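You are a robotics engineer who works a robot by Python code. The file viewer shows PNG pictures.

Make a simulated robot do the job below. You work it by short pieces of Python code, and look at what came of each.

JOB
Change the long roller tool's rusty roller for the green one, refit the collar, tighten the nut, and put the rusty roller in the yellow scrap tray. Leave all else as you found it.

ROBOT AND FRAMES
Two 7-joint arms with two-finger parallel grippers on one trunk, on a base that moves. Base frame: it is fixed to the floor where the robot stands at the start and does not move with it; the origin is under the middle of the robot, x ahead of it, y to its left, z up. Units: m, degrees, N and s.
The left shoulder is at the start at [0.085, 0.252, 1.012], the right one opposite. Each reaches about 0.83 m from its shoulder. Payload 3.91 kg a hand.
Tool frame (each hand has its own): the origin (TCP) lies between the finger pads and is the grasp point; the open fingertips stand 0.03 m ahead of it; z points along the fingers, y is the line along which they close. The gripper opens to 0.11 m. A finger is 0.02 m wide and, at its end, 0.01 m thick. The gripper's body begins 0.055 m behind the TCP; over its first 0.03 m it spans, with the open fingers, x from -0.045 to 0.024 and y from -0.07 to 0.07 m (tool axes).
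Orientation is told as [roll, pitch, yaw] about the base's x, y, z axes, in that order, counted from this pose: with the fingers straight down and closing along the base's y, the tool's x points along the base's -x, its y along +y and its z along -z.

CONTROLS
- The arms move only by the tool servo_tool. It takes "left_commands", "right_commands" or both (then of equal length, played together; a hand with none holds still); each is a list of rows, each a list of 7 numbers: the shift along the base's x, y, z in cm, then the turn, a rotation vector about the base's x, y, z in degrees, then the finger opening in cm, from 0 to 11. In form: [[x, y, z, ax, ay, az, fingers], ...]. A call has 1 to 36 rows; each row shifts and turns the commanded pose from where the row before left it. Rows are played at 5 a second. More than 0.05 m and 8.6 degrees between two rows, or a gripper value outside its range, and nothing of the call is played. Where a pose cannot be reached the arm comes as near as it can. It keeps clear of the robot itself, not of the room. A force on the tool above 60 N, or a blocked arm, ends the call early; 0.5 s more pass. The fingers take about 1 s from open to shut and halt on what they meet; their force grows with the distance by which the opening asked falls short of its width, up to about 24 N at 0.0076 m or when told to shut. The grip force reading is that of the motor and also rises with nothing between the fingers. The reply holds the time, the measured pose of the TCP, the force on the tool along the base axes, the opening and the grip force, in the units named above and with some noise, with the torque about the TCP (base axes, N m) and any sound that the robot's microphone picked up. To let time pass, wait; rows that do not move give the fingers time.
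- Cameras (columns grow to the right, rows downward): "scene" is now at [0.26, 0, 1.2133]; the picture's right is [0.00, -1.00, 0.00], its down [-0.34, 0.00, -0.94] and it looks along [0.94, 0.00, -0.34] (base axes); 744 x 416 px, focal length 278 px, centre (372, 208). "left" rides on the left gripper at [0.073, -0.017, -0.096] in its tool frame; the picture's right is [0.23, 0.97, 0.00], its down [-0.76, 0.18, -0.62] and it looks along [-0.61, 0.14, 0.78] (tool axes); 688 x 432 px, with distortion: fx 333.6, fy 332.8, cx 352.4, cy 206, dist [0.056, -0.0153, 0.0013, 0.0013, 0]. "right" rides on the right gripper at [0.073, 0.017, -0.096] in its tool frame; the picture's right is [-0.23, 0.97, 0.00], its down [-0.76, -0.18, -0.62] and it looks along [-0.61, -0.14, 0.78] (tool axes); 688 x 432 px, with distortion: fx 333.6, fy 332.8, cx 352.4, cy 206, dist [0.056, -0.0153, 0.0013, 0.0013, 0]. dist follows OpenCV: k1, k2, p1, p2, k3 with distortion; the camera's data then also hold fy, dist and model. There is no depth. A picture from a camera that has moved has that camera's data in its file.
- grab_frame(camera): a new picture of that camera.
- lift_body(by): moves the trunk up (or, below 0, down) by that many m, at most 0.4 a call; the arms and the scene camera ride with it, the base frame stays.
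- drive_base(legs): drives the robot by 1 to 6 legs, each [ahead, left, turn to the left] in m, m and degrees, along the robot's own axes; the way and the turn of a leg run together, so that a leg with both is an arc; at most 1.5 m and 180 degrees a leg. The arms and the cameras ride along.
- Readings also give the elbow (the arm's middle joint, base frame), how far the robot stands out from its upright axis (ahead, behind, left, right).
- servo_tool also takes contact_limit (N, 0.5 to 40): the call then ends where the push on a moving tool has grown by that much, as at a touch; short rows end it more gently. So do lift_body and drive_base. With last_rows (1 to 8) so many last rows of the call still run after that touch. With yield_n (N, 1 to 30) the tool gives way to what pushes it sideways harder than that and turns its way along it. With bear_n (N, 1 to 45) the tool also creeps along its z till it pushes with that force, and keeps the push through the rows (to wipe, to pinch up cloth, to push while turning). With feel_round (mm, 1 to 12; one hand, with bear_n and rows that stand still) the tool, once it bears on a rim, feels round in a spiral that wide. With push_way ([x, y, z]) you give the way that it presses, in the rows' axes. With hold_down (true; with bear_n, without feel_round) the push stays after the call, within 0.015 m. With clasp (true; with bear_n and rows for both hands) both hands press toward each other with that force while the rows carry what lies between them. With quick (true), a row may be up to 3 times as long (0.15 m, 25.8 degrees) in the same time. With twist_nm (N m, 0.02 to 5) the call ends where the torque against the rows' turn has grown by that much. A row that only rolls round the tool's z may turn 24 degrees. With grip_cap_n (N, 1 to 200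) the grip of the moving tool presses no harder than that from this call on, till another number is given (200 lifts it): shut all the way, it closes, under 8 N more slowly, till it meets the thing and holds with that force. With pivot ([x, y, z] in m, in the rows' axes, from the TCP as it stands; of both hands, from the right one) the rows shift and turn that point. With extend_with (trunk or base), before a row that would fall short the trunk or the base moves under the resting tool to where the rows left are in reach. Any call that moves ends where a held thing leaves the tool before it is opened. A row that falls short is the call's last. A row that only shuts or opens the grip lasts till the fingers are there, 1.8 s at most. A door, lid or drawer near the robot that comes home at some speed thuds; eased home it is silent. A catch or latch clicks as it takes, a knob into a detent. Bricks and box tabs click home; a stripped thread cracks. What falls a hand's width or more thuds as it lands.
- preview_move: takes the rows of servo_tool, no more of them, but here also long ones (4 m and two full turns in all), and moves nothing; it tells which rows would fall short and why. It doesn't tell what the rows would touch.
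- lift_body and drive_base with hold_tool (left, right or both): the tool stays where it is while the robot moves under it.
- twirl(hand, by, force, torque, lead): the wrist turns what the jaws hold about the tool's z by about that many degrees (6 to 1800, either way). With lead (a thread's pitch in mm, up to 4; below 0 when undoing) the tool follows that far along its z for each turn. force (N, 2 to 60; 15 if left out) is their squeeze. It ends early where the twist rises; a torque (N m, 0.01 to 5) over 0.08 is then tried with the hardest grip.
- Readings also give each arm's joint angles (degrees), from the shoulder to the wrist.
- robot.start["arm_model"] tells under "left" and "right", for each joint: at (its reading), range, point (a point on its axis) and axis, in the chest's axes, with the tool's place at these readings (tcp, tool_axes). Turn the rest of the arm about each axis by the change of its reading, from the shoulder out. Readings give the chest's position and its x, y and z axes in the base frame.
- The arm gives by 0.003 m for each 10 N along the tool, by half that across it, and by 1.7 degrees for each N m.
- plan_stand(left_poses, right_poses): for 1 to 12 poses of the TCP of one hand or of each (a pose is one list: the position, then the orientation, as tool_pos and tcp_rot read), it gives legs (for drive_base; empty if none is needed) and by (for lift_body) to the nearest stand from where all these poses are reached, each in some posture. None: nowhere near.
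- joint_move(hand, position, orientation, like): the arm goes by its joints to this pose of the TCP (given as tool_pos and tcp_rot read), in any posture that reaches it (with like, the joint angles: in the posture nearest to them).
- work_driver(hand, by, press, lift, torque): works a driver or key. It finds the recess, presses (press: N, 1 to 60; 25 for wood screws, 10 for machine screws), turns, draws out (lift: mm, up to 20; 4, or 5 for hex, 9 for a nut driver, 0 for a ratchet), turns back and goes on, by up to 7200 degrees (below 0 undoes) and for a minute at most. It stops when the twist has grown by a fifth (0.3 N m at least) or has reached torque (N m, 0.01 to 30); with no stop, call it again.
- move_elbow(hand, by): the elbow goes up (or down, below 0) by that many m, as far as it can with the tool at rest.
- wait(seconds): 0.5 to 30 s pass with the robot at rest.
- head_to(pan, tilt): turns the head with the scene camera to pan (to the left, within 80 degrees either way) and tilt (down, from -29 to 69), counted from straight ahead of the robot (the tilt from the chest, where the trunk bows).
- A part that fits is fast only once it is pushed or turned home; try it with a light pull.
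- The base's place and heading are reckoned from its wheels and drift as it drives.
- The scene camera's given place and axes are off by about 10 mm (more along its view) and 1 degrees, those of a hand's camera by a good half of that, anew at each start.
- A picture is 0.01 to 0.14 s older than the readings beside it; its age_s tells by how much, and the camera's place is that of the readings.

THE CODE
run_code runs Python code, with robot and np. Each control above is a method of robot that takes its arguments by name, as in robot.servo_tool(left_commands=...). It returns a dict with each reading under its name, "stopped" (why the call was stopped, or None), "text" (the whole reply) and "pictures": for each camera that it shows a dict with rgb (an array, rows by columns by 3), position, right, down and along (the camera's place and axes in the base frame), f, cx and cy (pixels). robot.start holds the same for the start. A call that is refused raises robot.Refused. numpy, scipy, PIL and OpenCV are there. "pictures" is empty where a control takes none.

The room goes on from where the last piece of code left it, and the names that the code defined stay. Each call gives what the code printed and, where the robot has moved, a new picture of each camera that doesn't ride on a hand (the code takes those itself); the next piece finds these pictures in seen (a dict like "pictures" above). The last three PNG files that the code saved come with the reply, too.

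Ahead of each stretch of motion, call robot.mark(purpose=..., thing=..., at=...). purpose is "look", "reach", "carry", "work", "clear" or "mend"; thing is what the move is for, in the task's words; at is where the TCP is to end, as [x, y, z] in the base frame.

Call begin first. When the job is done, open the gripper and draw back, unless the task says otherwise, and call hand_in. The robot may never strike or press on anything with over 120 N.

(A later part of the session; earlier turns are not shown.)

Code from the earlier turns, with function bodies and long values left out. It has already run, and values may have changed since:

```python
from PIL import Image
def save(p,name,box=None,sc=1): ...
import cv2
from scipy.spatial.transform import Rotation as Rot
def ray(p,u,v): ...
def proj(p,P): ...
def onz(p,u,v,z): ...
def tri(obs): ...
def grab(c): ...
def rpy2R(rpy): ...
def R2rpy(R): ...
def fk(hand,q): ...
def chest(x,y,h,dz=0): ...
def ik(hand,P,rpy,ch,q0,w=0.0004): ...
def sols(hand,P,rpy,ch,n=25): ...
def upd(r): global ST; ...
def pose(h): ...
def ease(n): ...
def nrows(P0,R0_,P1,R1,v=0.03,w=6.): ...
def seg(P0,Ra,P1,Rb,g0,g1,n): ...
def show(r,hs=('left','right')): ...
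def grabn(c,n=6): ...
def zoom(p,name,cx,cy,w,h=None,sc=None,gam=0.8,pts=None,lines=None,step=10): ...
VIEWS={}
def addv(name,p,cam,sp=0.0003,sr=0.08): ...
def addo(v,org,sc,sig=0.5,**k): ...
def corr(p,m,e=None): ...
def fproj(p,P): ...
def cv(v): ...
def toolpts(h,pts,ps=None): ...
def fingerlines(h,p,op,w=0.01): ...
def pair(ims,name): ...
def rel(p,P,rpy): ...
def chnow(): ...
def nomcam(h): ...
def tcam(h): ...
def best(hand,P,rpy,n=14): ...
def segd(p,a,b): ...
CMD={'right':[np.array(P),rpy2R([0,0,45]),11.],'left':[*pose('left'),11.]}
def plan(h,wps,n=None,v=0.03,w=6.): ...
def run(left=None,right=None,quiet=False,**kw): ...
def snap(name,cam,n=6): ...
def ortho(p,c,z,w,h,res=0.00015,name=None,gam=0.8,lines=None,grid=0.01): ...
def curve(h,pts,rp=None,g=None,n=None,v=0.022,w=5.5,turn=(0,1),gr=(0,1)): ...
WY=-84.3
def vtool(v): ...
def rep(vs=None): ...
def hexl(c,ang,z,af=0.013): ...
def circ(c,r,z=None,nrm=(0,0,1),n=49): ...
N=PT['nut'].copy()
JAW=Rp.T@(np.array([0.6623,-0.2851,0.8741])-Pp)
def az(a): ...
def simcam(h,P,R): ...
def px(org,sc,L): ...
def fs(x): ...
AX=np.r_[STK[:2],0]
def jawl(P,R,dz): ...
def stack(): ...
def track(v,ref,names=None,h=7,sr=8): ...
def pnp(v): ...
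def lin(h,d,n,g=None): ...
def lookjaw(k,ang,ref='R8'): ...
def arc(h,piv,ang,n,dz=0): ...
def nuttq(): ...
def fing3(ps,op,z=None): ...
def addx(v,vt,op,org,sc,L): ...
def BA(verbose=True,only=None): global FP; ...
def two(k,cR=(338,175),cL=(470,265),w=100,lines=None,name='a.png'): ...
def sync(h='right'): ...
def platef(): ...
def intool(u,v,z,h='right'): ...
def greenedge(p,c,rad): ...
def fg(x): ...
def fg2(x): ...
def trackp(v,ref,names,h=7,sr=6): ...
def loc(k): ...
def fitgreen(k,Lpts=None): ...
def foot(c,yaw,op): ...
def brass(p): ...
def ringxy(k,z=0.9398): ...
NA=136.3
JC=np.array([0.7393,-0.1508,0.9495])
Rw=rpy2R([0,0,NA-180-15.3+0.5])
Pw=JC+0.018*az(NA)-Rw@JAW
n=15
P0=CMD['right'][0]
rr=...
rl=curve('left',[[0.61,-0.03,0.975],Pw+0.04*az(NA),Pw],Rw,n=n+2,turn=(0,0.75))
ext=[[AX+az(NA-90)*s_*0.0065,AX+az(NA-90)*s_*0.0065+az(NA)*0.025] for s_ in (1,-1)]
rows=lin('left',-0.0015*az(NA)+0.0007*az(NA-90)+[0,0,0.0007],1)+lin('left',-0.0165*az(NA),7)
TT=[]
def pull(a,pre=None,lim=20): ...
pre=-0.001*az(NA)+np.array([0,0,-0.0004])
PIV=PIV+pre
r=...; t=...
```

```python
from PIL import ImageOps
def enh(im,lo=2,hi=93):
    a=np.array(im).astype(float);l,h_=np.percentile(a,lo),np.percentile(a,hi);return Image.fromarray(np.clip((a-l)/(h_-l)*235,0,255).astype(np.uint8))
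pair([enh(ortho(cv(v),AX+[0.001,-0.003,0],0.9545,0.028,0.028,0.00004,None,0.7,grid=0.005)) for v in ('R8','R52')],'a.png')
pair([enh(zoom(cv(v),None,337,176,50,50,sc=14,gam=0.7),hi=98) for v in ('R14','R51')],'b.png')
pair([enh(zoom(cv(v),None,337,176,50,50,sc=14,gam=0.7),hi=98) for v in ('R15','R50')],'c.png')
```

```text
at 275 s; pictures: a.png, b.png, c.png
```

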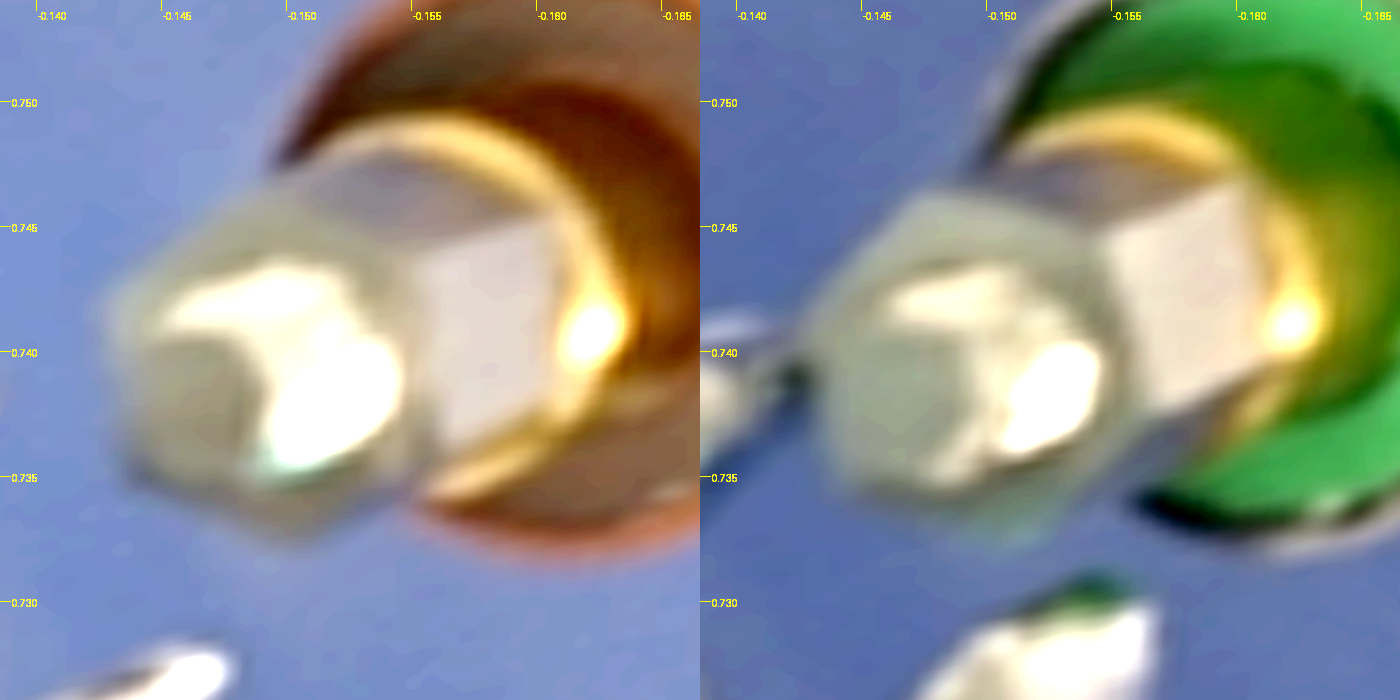

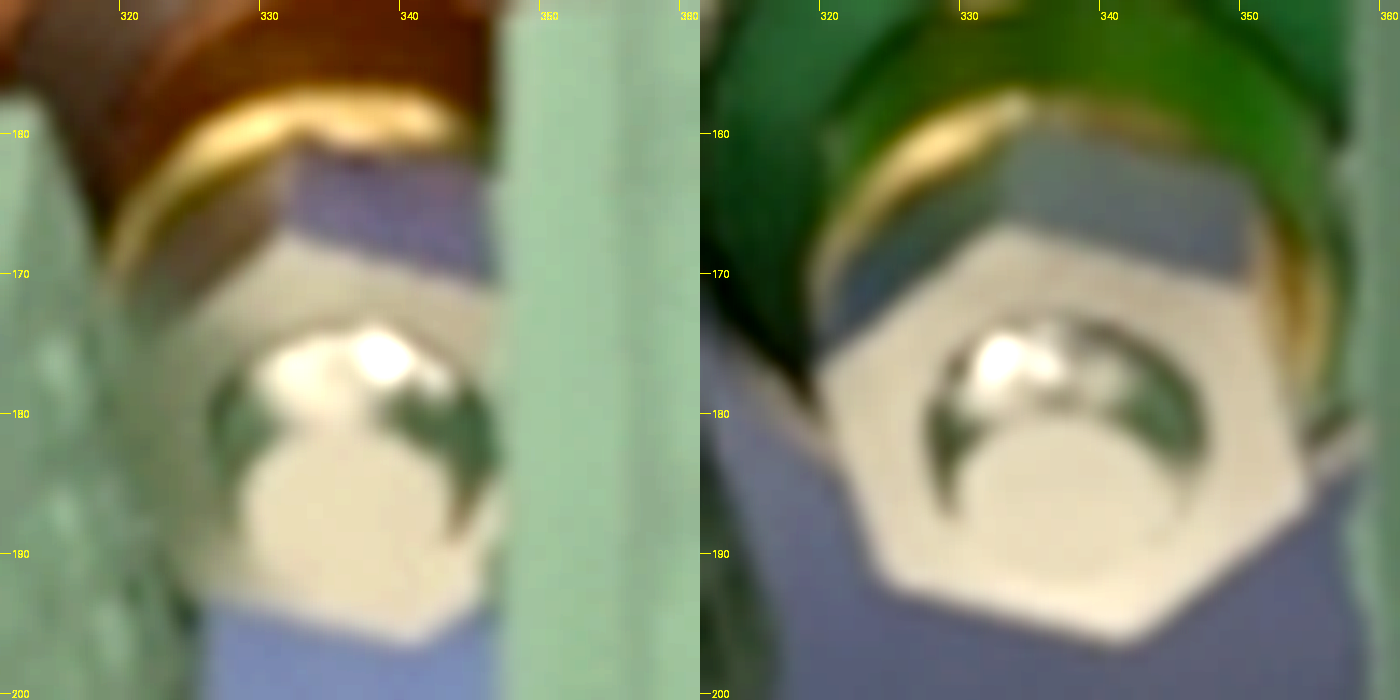

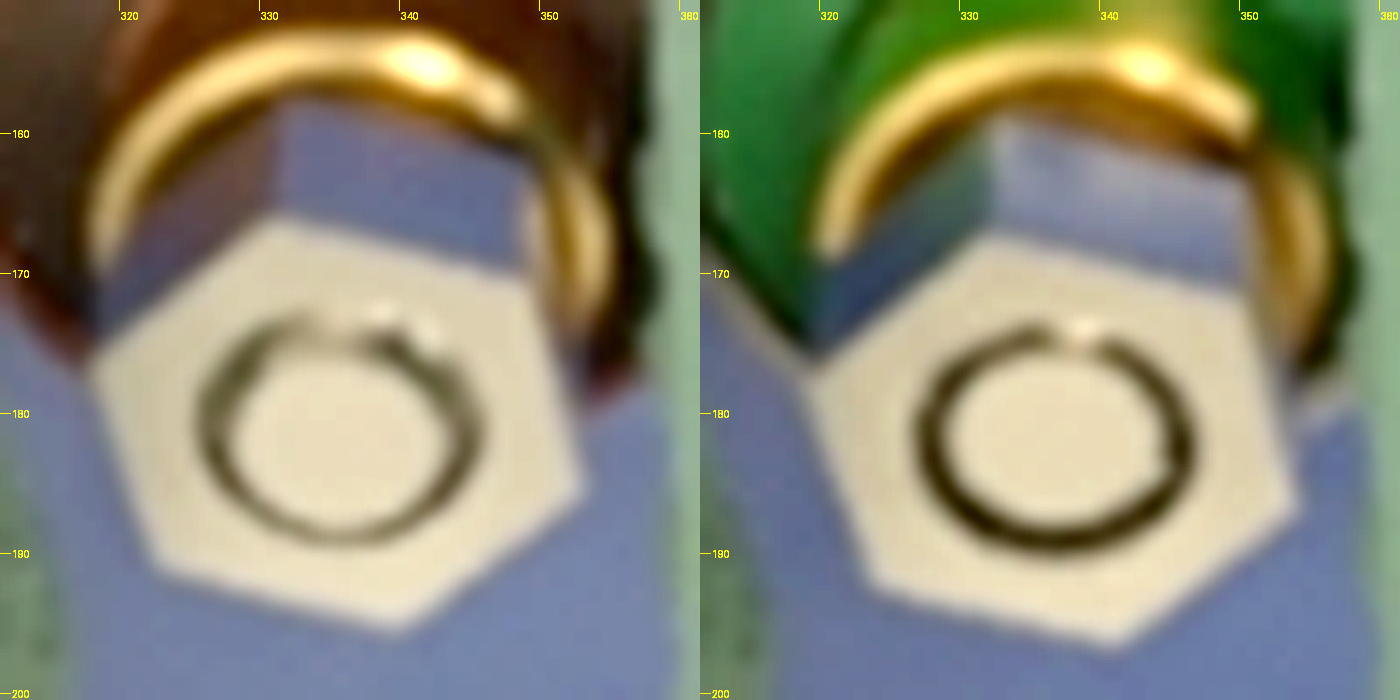

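```python
def stroke(a,lim,step=3.0):
    global PIV
    P0,R0_=CMD['left'][0].copy(),CMD['left'][1].copy();y0=R2rpy(R0_)[2];g=CMD['left'][2]
    r=run(left=arc('left',PIV,-a,max(2,int(round(a/step)))),contact_limit=lim);t=nuttq()
    if r['stopped']:
        da=(r['left_tcp_rot'][2]-y0+180)%360-180;Rz=Rot.from_euler('z',da,degrees=True).as_matrix()
        CMD['left']=[PIV+Rz@(P0-PIV),Rz@R0_,g];print('  turned',da,'cmd',CMD['left'][0])
    TT.append((lim,bool(r['stopped']),r['left_tcp_rot'][2],round(float(t),2)));return r
r=stroke(27,2.5)
lookjaw(55,R2rpy(CMD['left'][1])[2]+15.3+2)
```

```text
t 277.8 stopped: stopped in row 9 (left hand): the force on the tool changed by as much as was asked; the commanded pose now lies on the row's line, as far along as the tool got
left [0.7564, -0.0503, 0.972] [0.0, 0.3, -101.5] F [0.3, 0.3, 0.1] T [-0.03, 0.0, -0.01] open 0.0125 grip 23.7 q [101.3, 31.5, -101.7, 101.3, 86.3, -78.3, -37.3]
  > left joints allow a turn about the tool's z of: [130.0, -210.0]
  > stopped in row 9 (left hand): the force on the tool changed by as much as was asked; the commanded pose now lies on the row's line, as far along as the tool got
  cmd [ 0.7564 -0.0503  0.972 ] [   0.     0.3 -101.5] fk [ 0.7565 -0.0508  0.9717] [  -0.02    0.24 -101.42] chest [ 0.3249 -0.2274  1.2441]
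   nut torque -0.03 F tool [ 0.4  0.2 -0.1] open 0.0125
  turned -25.999999999999943 cmd [ 0.7571 -0.0521  0.9709]
R55 {'hR': (0.6, -2.9), 'shRN': (1.1, -2.2), 'bLF2': (0.3, -2.5), 'bLF': (0.4, -2.5), 'scW': (0.9, -3.0), 'bLN2': (0.2, -2.3), 'bLN': (0.0, -2.4)}
R55 pnp [-0.1 -1.  -0.7] [-0.11 -0.02  0.16] res 1.5
jaw [ 0.7392 -0.1494  0.9504]
at 278 s; pictures: scene, b.png
```

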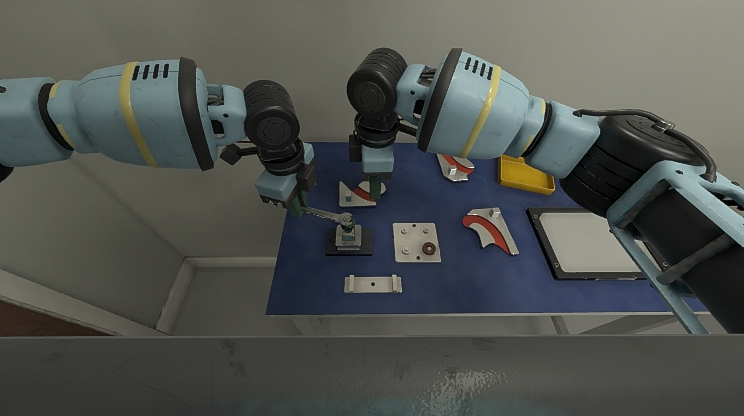

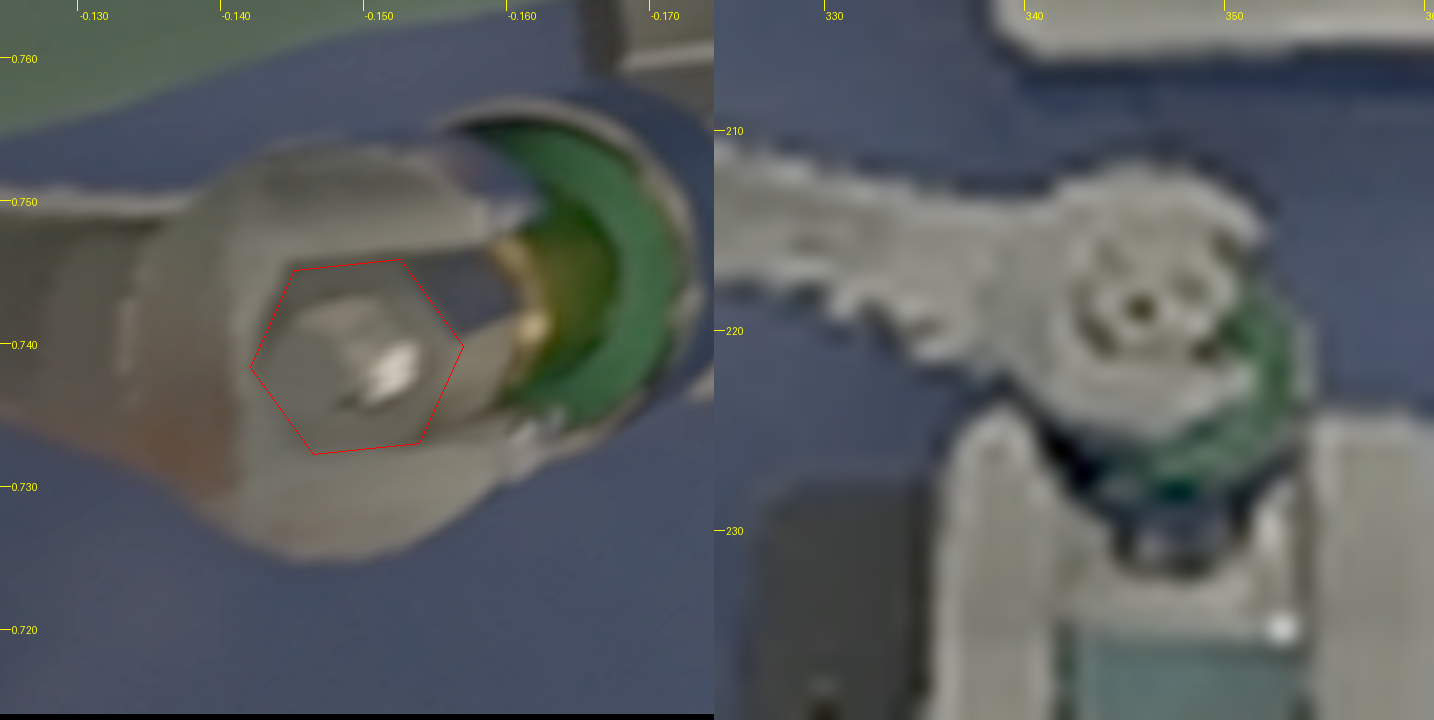

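```python
r=stroke(9,6)
lookjaw(56,R2rpy(CMD['left'][1])[2]+15.3+2)
```

```text
t 278.9 stopped: None
left [0.7721, -0.0542, 0.9727] [-0.2, 0.3, -110.3] F [-2.7, 3.2, -0.3] T [0.05, 0.01, -0.05] open 0.0125 grip 24.0 q [101.0, 29.5, -101.1, 97.2, 87.0, -78.7, -48.4]
  > left joints allow a turn about the tool's z of: [120.0, -220.0]
  cmd [ 0.7723 -0.056   0.9709] [   0.     0.  -110.5] fk [ 0.7717 -0.0546  0.9723] [  -0.16    0.27 -110.35] chest [ 0.3246 -0.2273  1.2441]
   nut torque 0.31 F tool [ 2.1 -3.6  0.3] open 0.0125
R56 {'hR': (-0.1, -3.0), 'shRN': (0.2, -2.9), 'bLF2': (0.1, -2.8), 'bLF': (0.0, -2.8), 'scW': (0.2, -3.2), 'bLN2': (-0.1, -2.7), 'bLN': (-0.1, -3.0)}
R56 pnp [-1.1 -0.4 -0.5] [-0.07  0.04  0.07] res 0.9
jaw [ 0.7398 -0.1495  0.9511]
at 279 s; pictures: scene, b.png
```

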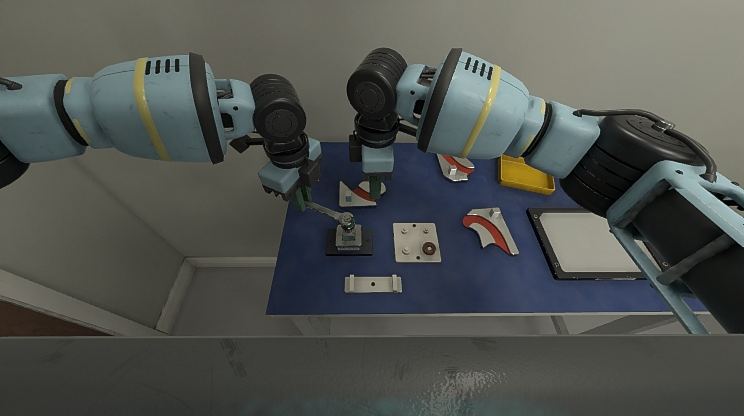

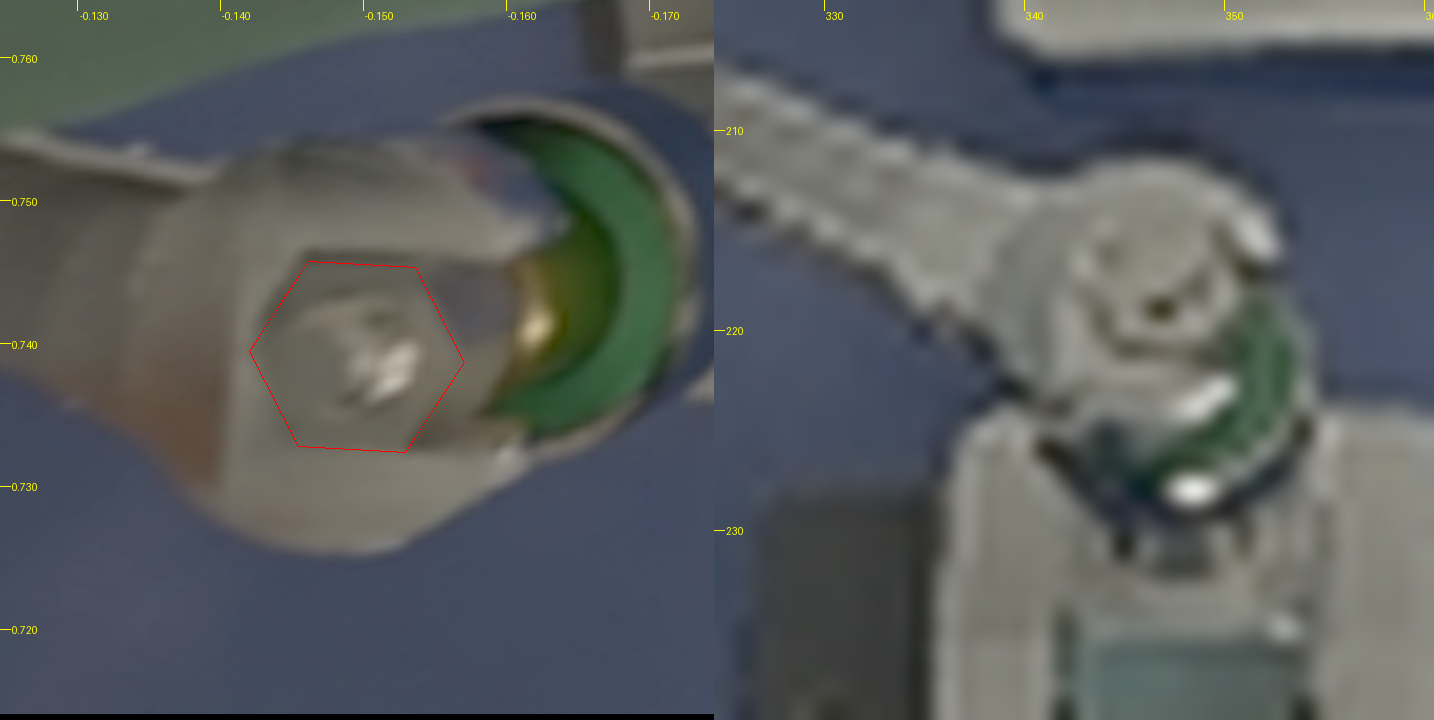

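```python
r,t=pull(5,lim=9);print(TT[-3:])
lookjaw(57,R2rpy(CMD['left'][1])[2]+15.3+2)
```

```text
t 279.8 stopped: None
left [0.7777, -0.0565, 0.972] [-0.1, 0.4, -115.0] F [-2.5, 1.4, 0.4] T [-0.04, 0.14, 0.04] open 0.0125 grip 24.0 q [100.9, 28.5, -100.9, 95.4, 87.1, -78.8, -53.8]
  > left_mean force: [-1.86, 2.16, -0.47]
  > right_mean force: [0.11, -0.74, -0.17]
  > left joints allow a turn about the tool's z of: [110.0, -220.0]
  cmd [ 0.7803 -0.0592  0.9709] [   0.     0.  -115.5] fk [ 0.7788 -0.057   0.9725] [  -0.07    0.39 -114.97] chest [ 0.3245 -0.2272  1.2441]
   nut torque 0.33 F tool [ 0.2 -2.9 -0.4] open 0.0125
[(2.5, True, -101.5, -0.03), (6, False, -110.3, 0.31), (np.float64(-115.5), -115.0, np.float64(0.33), np.float64(0.3), 0.0125)]
R57 {'hR': (-0.1, -2.8), 'shRN': (0.2, -2.8), 'bLF2': (0.0, -2.8), 'bLF': (-0.0, -2.9), 'scW': (0.2, -3.1), 'bLN2': (-0.1, -2.7), 'bLN': (-0.1, -2.9)}
R57 pnp [-1.  -0.5 -0.5] [-0.08  0.04  0.06] res 1.0
jaw [ 0.7378 -0.1488  0.9502]
at 280 s; pictures: scene, b.png
```

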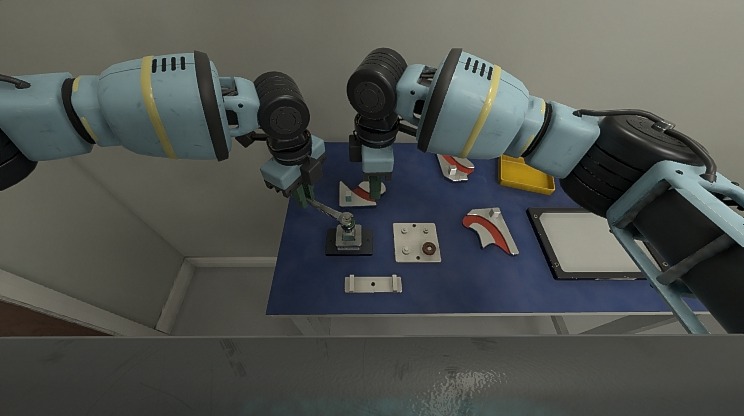

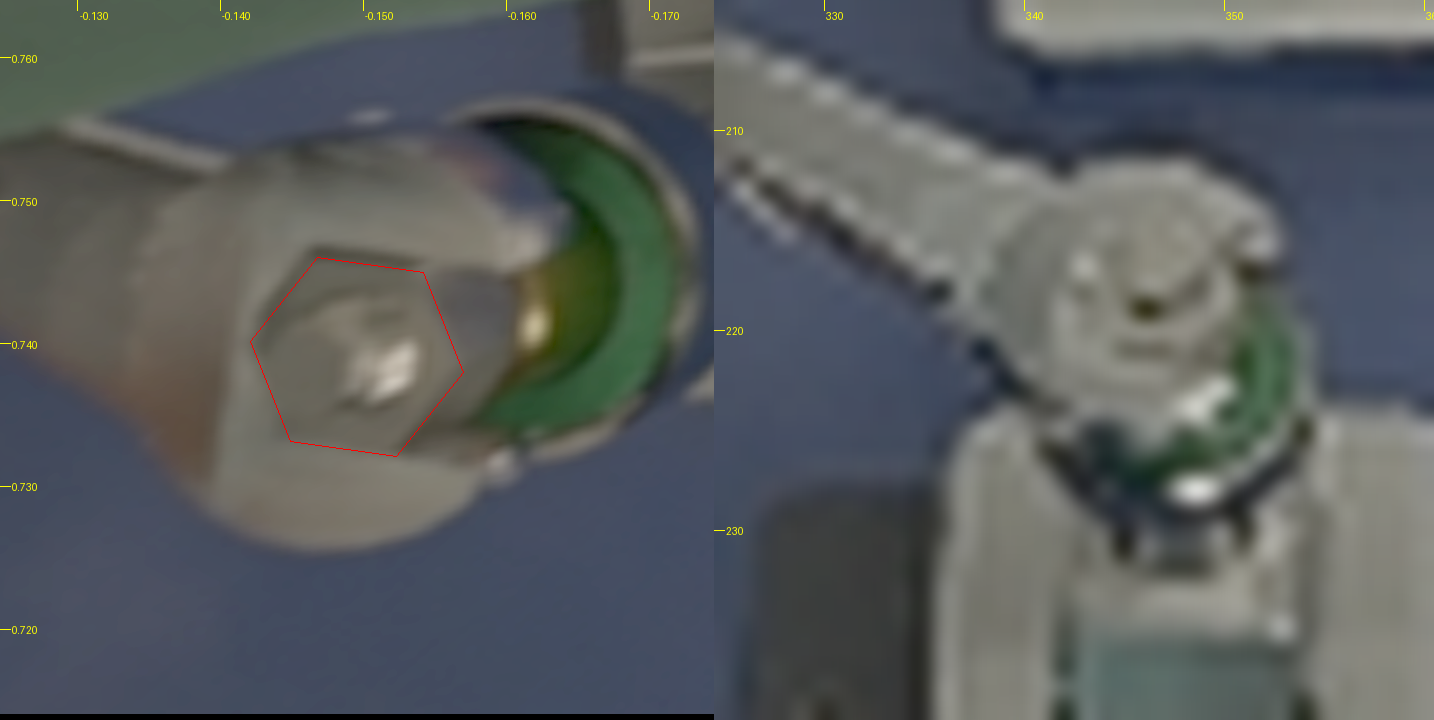

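```python
robot.mark(purpose="reach",thing="the rusty roller",at=[0.7345,-0.318,0.9045])
r=run(right=curve('right',[[0.742,-0.305,1.025]],[0,-10,96],3.8,n=7))
robot.mark(purpose="work",thing="the nut: tighten it with the wrench",at=[0.82,-0.09,0.971])
for i in range(2):
    r,t=pull(10,pre=-0.0003*az(R2rpy(CMD['left'][1])[2]+195),lim=7)
    if r['stopped'] or t>0.8: break
print(TT[-4:])
R58=snap('R58','right');S58=snap('S58','scene')
pair([zoom(R58,None,*fproj(cv('R58'),[0.7394,-0.149,0.94])[0],70,70,sc=10,gam=0.6),zoom(S58,None,345,222,50,50,sc=14,gam=0.6)],'a.png')
```

```text
t 281.8 stopped: None
right [0.7426, -0.3036, 1.0245] [0.0, -9.9, 96.2] F [0.1, 0.2, -0.5] T [-0.01, 0.02, -0.05] open 0.0373 grip 0.0 q [84.4, 38.0, -73.0, 113.6, 82.1, -91.1, -17.2]
  > right joints allow a turn about the tool's z of: [190.0, -150.0]
  cmd [ 0.742 -0.305  1.025] [ -0. -10.  96.] fk [ 0.7426 -0.3039  1.0248] [  0.11 -10.02  96.14] chest [ 0.3246 -0.2273  1.2441]
t 283.0 stopped: None
left [0.7944, -0.0642, 0.9713] [-0.2, 0.0, -124.8] F [-3.1, 1.5, -0.6] T [0.09, 0.04, 0.08] open 0.0125 grip 23.9 q [100.3, 26.0, -100.2, 90.9, 87.8, -79.0, -65.7]
  > left_mean force: [-2.72, 2.18, -0.66]
  > right_mean force: [0.16, -0.17, 0.07]
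  > left joints allow a turn about the tool's z of: [100.0, -240.0]
  cmd [ 0.7955 -0.0679  0.9709] [   0.     0.  -125.5] fk [ 0.7936 -0.0651  0.9714] [  -0.16   -0.01 -124.8 ] chest [ 0.3245 -0.2272  1.2441]
   nut torque 0.42 F tool [-0.5 -3.4  0.6] open 0.0125
t 284.3 stopped: None
left [0.8067, -0.0762, 0.9711] [-0.2, 0.1, -134.9] F [-2.6, 4.0, -1.4] T [0.14, 0.07, 0.08] open 0.0125 grip 24.1 q [100.9, 22.9, -100.9, 86.6, 89.0, -78.5, -77.1]
  > left_mean force: [-3.39, 3.85, -0.34]
  > right_mean force: [0.36, -0.51, -0.33]
  > left joints allow a turn about the tool's z of: [90.0, -250.0]
  cmd [ 0.8088 -0.0791  0.9709] [   0.     0.  -135.5] fk [ 0.8078 -0.0762  0.9708] [  -0.11    0.06 -134.87] chest [ 0.325  -0.2268  1.2432]
   nut torque 0.55 F tool [ 1.  -4.7  1.4] open 0.0125
[(6, False, -110.3, 0.31), (np.float64(-115.5), -115.0, np.float64(0.33), np.float64(0.3), 0.0125), (np.float64(-125.5), -124.8, np.float64(0.42), np.float64(0.43), 0.0125), (np.float64(-135.5), -134.9, np.float64(0.55), np.float64(0.59), 0.0125)]
at 284 s; pictures: scene, a.png
```

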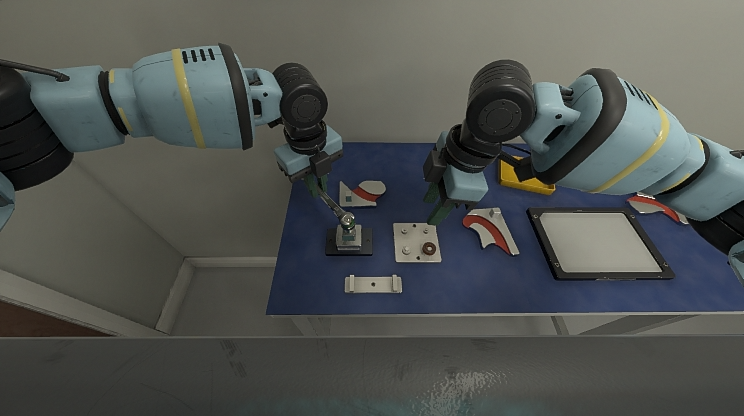

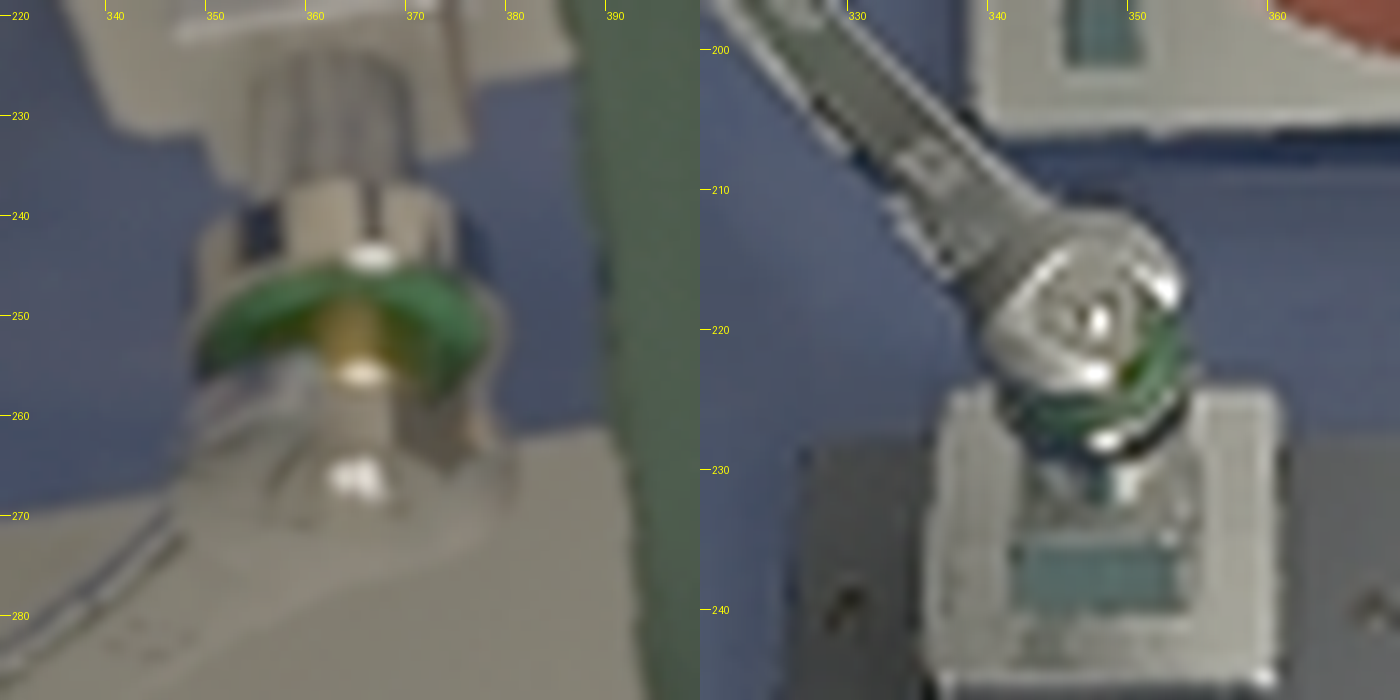

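```python
def tipfit(v,z0):
    p=dict(tcam('right'));g=cv2.cvtColor(VIEWS[v]['p']['rgb'],cv2.COLOR_RGB2GRAY).astype(np.float32);rgb=VIEWS[v]['p']['rgb'].astype(np.float32)
    from scipy.ndimage import map_coordinates
    from scipy.optimize import minimize
    def samp(im,X): uv=fproj(p,X);return map_coordinates(im,[uv[:,1],uv[:,0]],order=3)
    t=np.linspace(0,2*np.pi,72,endpoint=False);U=np.stack([np.cos(t),np.sin(t),0*t],1);gs=g[:260,:400];rs=rgb[:260,:400,0]
    def hexs(x):
        c=np.array([x[0]/1e3,x[1]/1e3,0.0237]);e=0
        Xi=[];Xo=[]
        for k in range(6):
            n=az(x[2]+30+60*k);w=az(x[2]+120+60*k);s_=np.linspace(-.003,.003,9)[:,None]
            Xi.append(c+n*(x[3]/1e3-0.0002)+w*s_);Xo.append(c+n*(x[3]/1e3+0.0002)+w*s_)
        d=(samp(rs,np.concatenate(Xi))-samp(rs,np.concatenate(Xo))).reshape(6,-1).mean(1);return -np.sum(np.log(np.abs(d)+1))
    h=minimize(hexs,[-0.1,0.1,0,6.5],method='Nelder-Mead',options=dict(initial_simplex=np.array([-0.1,0.1,0,6.5])+np.vstack([np.zeros(4),np.diag([.3,.3,2,.1])]))).x
    def tips(x):
        c=np.array([h[0]/1e3,h[1]/1e3+x[2]/1e3,0.0237-x[0]/1e3]);d=samp(gs,c+U*(x[1]/1e3-0.00015))-samp(gs,c+U*(x[1]/1e3+0.00015));return -np.sum(np.log(np.clip(d,0,None)+2))
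    o=minimize(tips,[z0,3.1,0],method='Nelder-Mead',options=dict(initial_simplex=np.array([z0,3.1,0])+np.vstack([np.zeros(3),np.diag([.4,.1,.1])]))).x
    print(v,'hex',h.round(2),'tip over nut mm, r, dy',o.round(2))
for v,z0 in (('R14',3.3),('R15',0.8),('R49',-1.2),('R50',-0.1),('R51',3.2)): tipfit(v,z0)
```

```text
R14 hex [-0.79  0.13 -1.1   6.4 ] tip over nut mm, r, dy [ 3.13  2.98 -0.22]
R15 hex [-0.04 -0.18  0.45  6.53] tip over nut mm, r, dy [ 0.7   3.02 -0.  ]
R49 hex [-0.37  0.28  2.48  6.5 ] tip over nut mm, r, dy [-1.4   3.03 -0.3 ]
R50 hex [-0.73  0.07 -0.05  6.54] tip over nut mm, r, dy [-0.19  3.1   0.05]
R51 hex [-0.6   0.44  0.59  6.56] tip over nut mm, r, dy [2.77 2.87 0.  ]
at 284 s; pictures: none, as the robot has not moved
```

```python
print(robot.preview_move(left_commands=arc('left',PIV,-48,12))['text'])
robot.mark(purpose="work",thing="the nut: tighten it with the wrench",at=[0.838,-0.145,0.971])
last=0.58
for a in (16,14,10):
    r,t=pull(a,pre=-0.0005*az(R2rpy(CMD['left'][1])[2]+195),lim=7)
    if r['stopped'] or t>1.08 or t<last-0.05 or 'sound' in r['text']: break
    last=t
print(TT[-4:])
R59=snap('R59','right');S59=snap('S59','scene');L59=snap('L59','left');save(L59,'l.png')
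pair([zoom(R59,None,*fproj(cv('R59'),[0.7394,-0.149,0.94])[0],70,70,sc=10,gam=0.6),zoom(S59,None,345,222,50,50,sc=14,gam=0.6)],'a.png')
```

```text
every row is in reach
t 286.0 stopped: None
left [0.8246, -0.0975, 0.9712] [-0.3, 0.2, -150.8] F [-3.4, 5.8, -1.2] T [0.18, 0.06, 0.18] open 0.0126 grip 24.2 q [100.1, 18.1, -99.9, 80.2, 89.1, -79.4, -94.4]
  > left_mean force: [-3.56, 5.29, -0.15]
  > right_mean force: [0.03, -0.27, 0.13]
  > left joints allow a turn about the tool's z of: [70.0, -260.0]
  cmd [ 0.8255 -0.1014  0.9709] [   0.     0.  -151.5] fk [ 0.8252 -0.0968  0.9706] [  -0.33    0.27 -150.63] chest [ 0.3249 -0.2268  1.2432]
   nut torque 0.86 F tool [-0.1 -6.7  1.2] open 0.0126
t 287.6 stopped: None
left [0.8359, -0.1187, 0.9716] [-0.4, 0.3, -164.4] F [-1.8, 7.5, -0.8] T [0.21, -0.03, 0.29] open 0.0126 grip 23.9 q [99.5, 14.0, -99.1, 75.7, 89.0, -80.1, -108.5]
  > left_mean force: [-1.5, 7.17, -1.55]
  > right_mean force: [0.08, 0.33, 0.47]
  > left joints allow a turn about the tool's z of: [60.0, -280.0]
  cmd [ 0.8345 -0.1239  0.9709] [  -0.     0.  -165.5] fk [ 0.8344 -0.1182  0.9706] [  -0.48    0.28 -164.38] chest [ 0.3252 -0.2264  1.2432]
   nut torque 1.06 F tool [ 0.3 -7.7  0.9] open 0.0126
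t 288.8 stopped: None
left [0.8374, -0.1346, 0.9712] [-0.5, 0.4, -174.2] F [0.6, 7.0, 0.7] T [0.18, 0.02, 0.34] open 0.0127 grip 23.4 q [99.6, 11.0, -99.7, 72.9, 89.8, -79.7, -118.2]
  > left_mean force: [0.41, 7.78, 0.59]
  > right_mean force: [-0.18, -0.09, 0.03]
  > left joints allow a turn about the tool's z of: [50.0, -290.0]
  cmd [ 0.8372 -0.141   0.9709] [   0.     0.  -175.5] fk [ 0.8377 -0.1355  0.9706] [  -0.46    0.22 -174.21] chest [ 0.3249 -0.2264  1.2437]
   nut torque 1.03 F tool [ 1.3 -6.9 -0.6] open 0.0127
[(np.float64(-135.5), -134.9, np.float64(0.55), np.float64(0.59), 0.0125), (np.float64(-151.5), -150.8, np.float64(0.86), np.float64(0.82), 0.0126), (np.float64(-165.5), -164.4, np.float64(1.06), np.float64(1.02), 0.0126), (np.float64(-175.5), -174.2, np.float64(1.03), np.float64(1.11), 0.0127)]
at 289 s; pictures: scene, l.png, a.png
```

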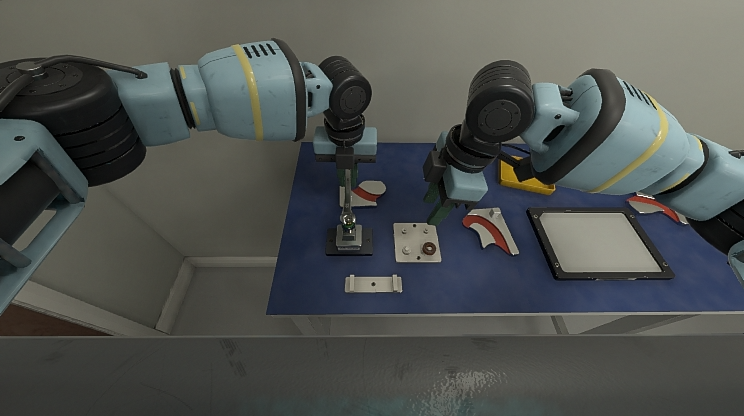

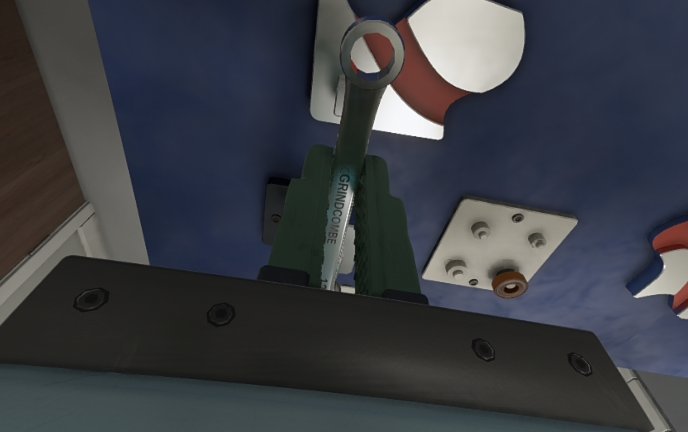

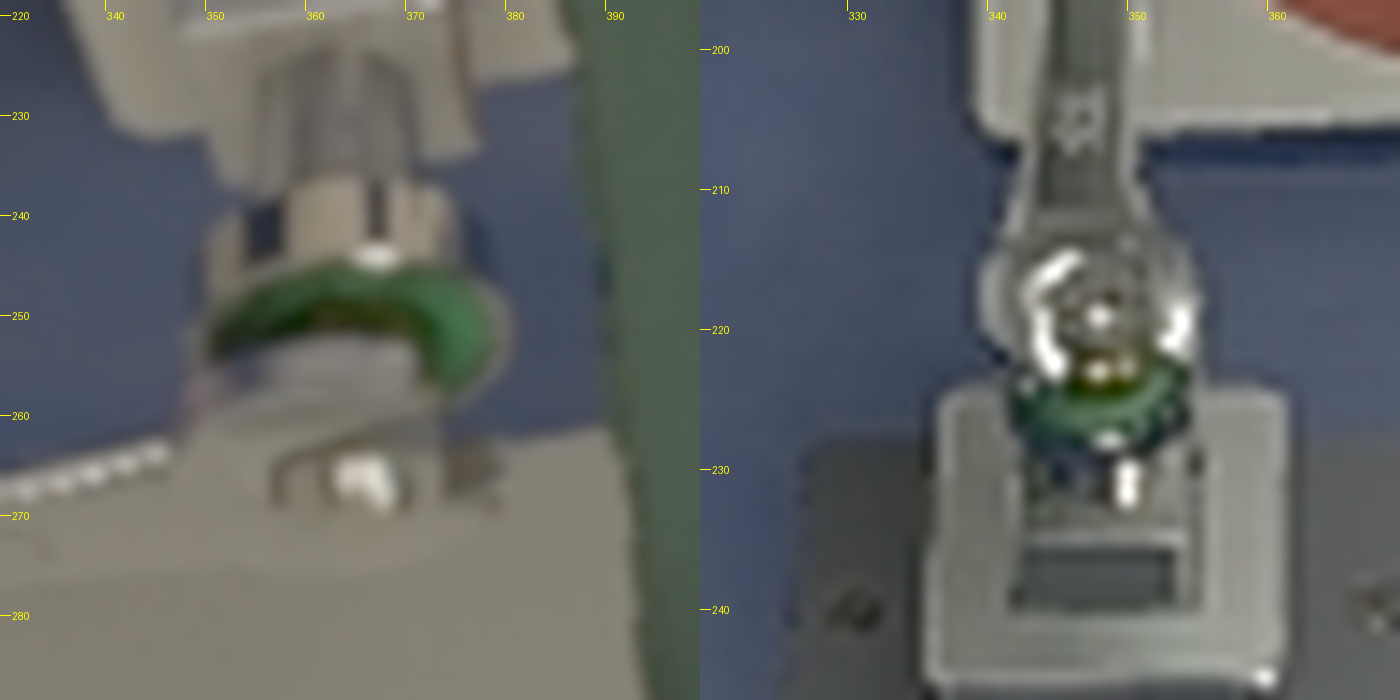

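```python
last=1.1
for a in (10,9):
    y=R2rpy(CMD['left'][1])[2];pre=0.001*az(y+90)
    r,t=pull(a,pre=pre,lim=7);PIV=PIV+0*pre
    if r['stopped'] or t>1.36 or t<last+0.02 or 'sound' in r['text']: break
    last=t
print(TT[-4:])
R60=snap('R60','right');S60=snap('S60','scene');L60=snap('L60','left');save(L60,'l.png')
pair([zoom(R60,None,*fproj(cv('R60'),[0.7394,-0.149,0.94])[0],70,70,sc=10,gam=0.6),zoom(S60,None,345,222,50,50,sc=14,gam=0.6)],'a.png')
```

```text
t 290.4 stopped: None
left [0.8386, -0.1516, 0.9707] [-0.6, 0.3, 175.9] F [-0.9, 9.6, -1.0] T [0.23, -0.03, 0.32] open 0.0127 grip 23.8 q [99.2, 8.3, -99.1, 70.6, 89.6, -80.2, -127.7]
  > left_mean force: [0.19, 10.06, -1.06]
  > right_mean force: [0.07, 0.07, -0.03]
  > left joints allow a turn about the tool's z of: [40.0, -300.0]
  cmd [ 0.8374 -0.159   0.9709] [  0.    0.  174.5] fk [ 0.8389 -0.1529  0.9712] [ -0.47   0.17 175.86] chest [ 0.3247 -0.2263  1.2437]
   nut torque 1.28 F tool [-1.6 -9.5  1.1] open 0.0127
t 291.7 stopped: None
left [0.8374, -0.1672, 0.9715] [-0.7, 0.3, 166.7] F [3.7, 11.1, 0.4] T [0.19, -0.04, 0.39] open 0.0125 grip 24.1 q [98.9, 6.3, -98.7, 69.7, 89.1, -80.5, -135.7]
  > left_mean force: [3.53, 10.95, 0.25]
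  > right_mean force: [0.17, -0.13, 0.04]
  > left joints allow a turn about the tool's z of: [30.0, -310.0]
  cmd [ 0.8347 -0.1752  0.9709] [  0.    0.  165.5] fk [ 0.8365 -0.1684  0.9698] [ -0.59   0.24 166.69] chest [ 0.3247 -0.2264  1.2424]
   nut torque 1.56 F tool [  1.  -11.7  -0.3] open 0.0125
[(np.float64(-165.5), -164.4, np.float64(1.06), np.float64(1.02), 0.0126), (np.float64(-175.5), -174.2, np.float64(1.03), np.float64(1.11), 0.0127), (np.float64(174.5), 175.9, np.float64(1.28), np.float64(1.33), 0.0127), (np.float64(165.5), 166.7, np.float64(1.56), np.float64(1.54), 0.0125)]
at 292 s; pictures: scene, l.png, a.png
```

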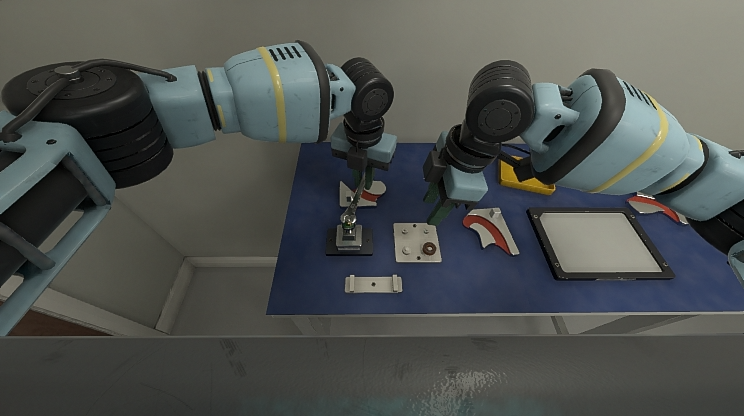

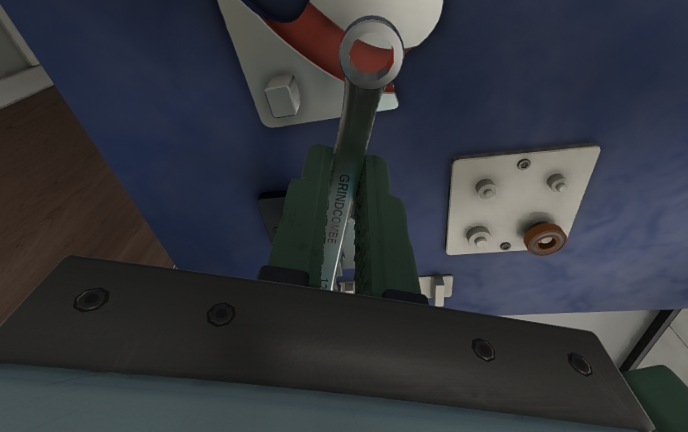

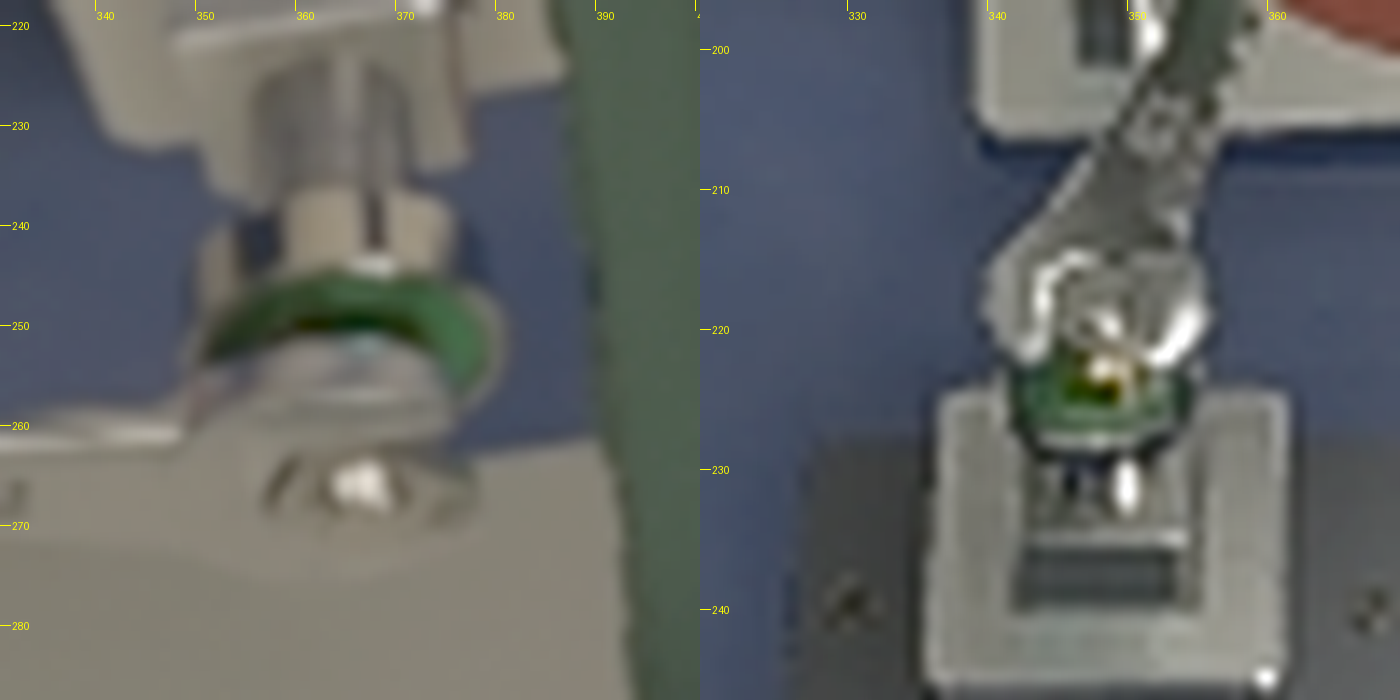

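```python
Ru=rpy2R([0,0,169.3]);Pu=np.array([0.7400,-0.1513,0.9498])-Ru@JAW;print(Pu,CMD['left'][0])
robot.mark(purpose="clear",thing="the wrench, off the nut",at=(Pu+0.025*az(5)).tolist())
r=run(left=curve('left',[Pu],Ru,n=3));nuttq()
```

```text
[ 0.8394 -0.1672  0.9709] [ 0.8347 -0.1752  0.9709]
t 292.8 stopped: None
left [0.8382, -0.1634, 0.9714] [-0.1, 0.2, 169.6] F [-2.6, 1.7, 1.0] T [0.09, 0.12, -0.04] open 0.0122 grip 23.7 q [98.6, 6.9, -98.3, 69.5, 89.2, -80.4, -133.6]
  > left joints allow a turn about the tool's z of: [30.0, -300.0]
  cmd [ 0.8394 -0.1672  0.9709] [  0.    0.  169.3] fk [ 0.8397 -0.1643  0.9706] [ -0.09   0.15 169.62] chest [ 0.3259 -0.2265  1.2436]
   nut torque 0.09 F tool [-2.9 -1.2 -1. ] open 0.0122
at 293 s; pictures: scene
```

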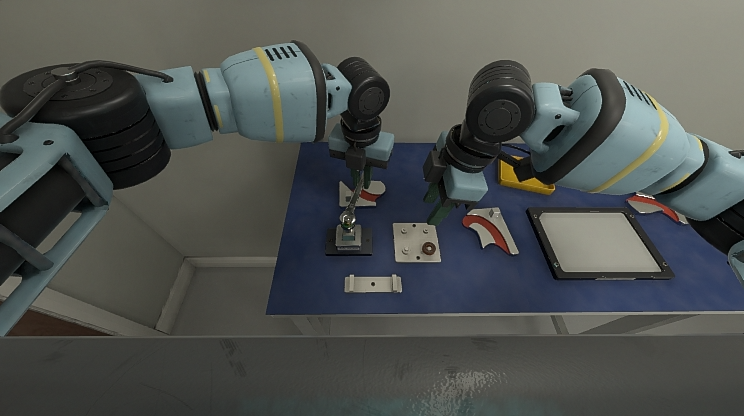

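```python
ja=4.8
r=run(left=lin('left',az(ja)*0.002+[0,0.0008,0],1)+lin('left',az(ja)*0.02,4),contact_limit=10);nuttq()
if not r['stopped']:
    P0=CMD['left'][0];n=20;LM=np.array([0.655,-0.10,0.995])
    rl=curve('left',[P0+[0.005,0.005,0.06],P0+[-0.03,0.08,0.06],[0.70,-0.06,1.03],LM],[0,0,WY],n=n,turn=(0.1,1));Q=curve.Q;R_=CMD['left'][1]
    for i,w_ in enumerate(rl):
        R_=Rot.from_rotvec(np.radians(w_[3:6])).as_matrix()@R_;J=Q[i+1]+R_@JAW
        if i%2==0: print(Q[i+1].round(3),J.round(3),round(segd(N[:2],Q[i+1][:2],J[:2]),3))
    RUSTP=vtool('R30')[0].copy();H=RUSTP+[-0.0005,-0.001,0.014]
    rr=curve('right',[H+[0,0,0.05],H],[0,0,96],3.7,n=n)
    print(np.abs(rl).max(0),robot.preview_move(left_commands=rl,right_commands=rr)['text'])
R61=snap('R61','right');S61=snap('S61','scene')
pair([zoom(R61,None,*fproj(cv('R61'),[0.7394,-0.149,0.94])[0],90,90,sc=8,gam=0.6),zoom(S61,None,385,230,120,90,sc=6,gam=0.6)],'a.png')
```

```text
t 294.0 stopped: stopped in row 4 (left hand): the force on the tool changed by as much as was asked; the commanded pose now lies on the row's line, as far along as the tool got
left [0.8425, -0.1648, 0.9706] [-0.1, -0.1, 169.9] F [-1.5, -0.4, -0.1] T [-0.02, 0.02, -0.03] open 0.0122 grip 24.0 q [99.3, 6.4, -99.2, 68.2, 90.6, -80.1, -134.2]
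  > left joints allow a turn about the tool's z of: [30.0, -300.0]
  > stopped in row 4 (left hand): the force on the tool changed by as much as was asked; the commanded pose now lies on the row's line, as far along as the tool got
  cmd [ 0.8425 -0.1648  0.9706] [ -0.1  -0.1 169.9] fk [ 0.8407 -0.1636  0.9697] [ -0.05  -0.26 169.98] chest [ 0.3242 -0.2265  1.2422]
   nut torque -0.09 F tool [-1.4  0.7  0.1] open 0.0122
at 294 s; pictures: scene, a.png
```

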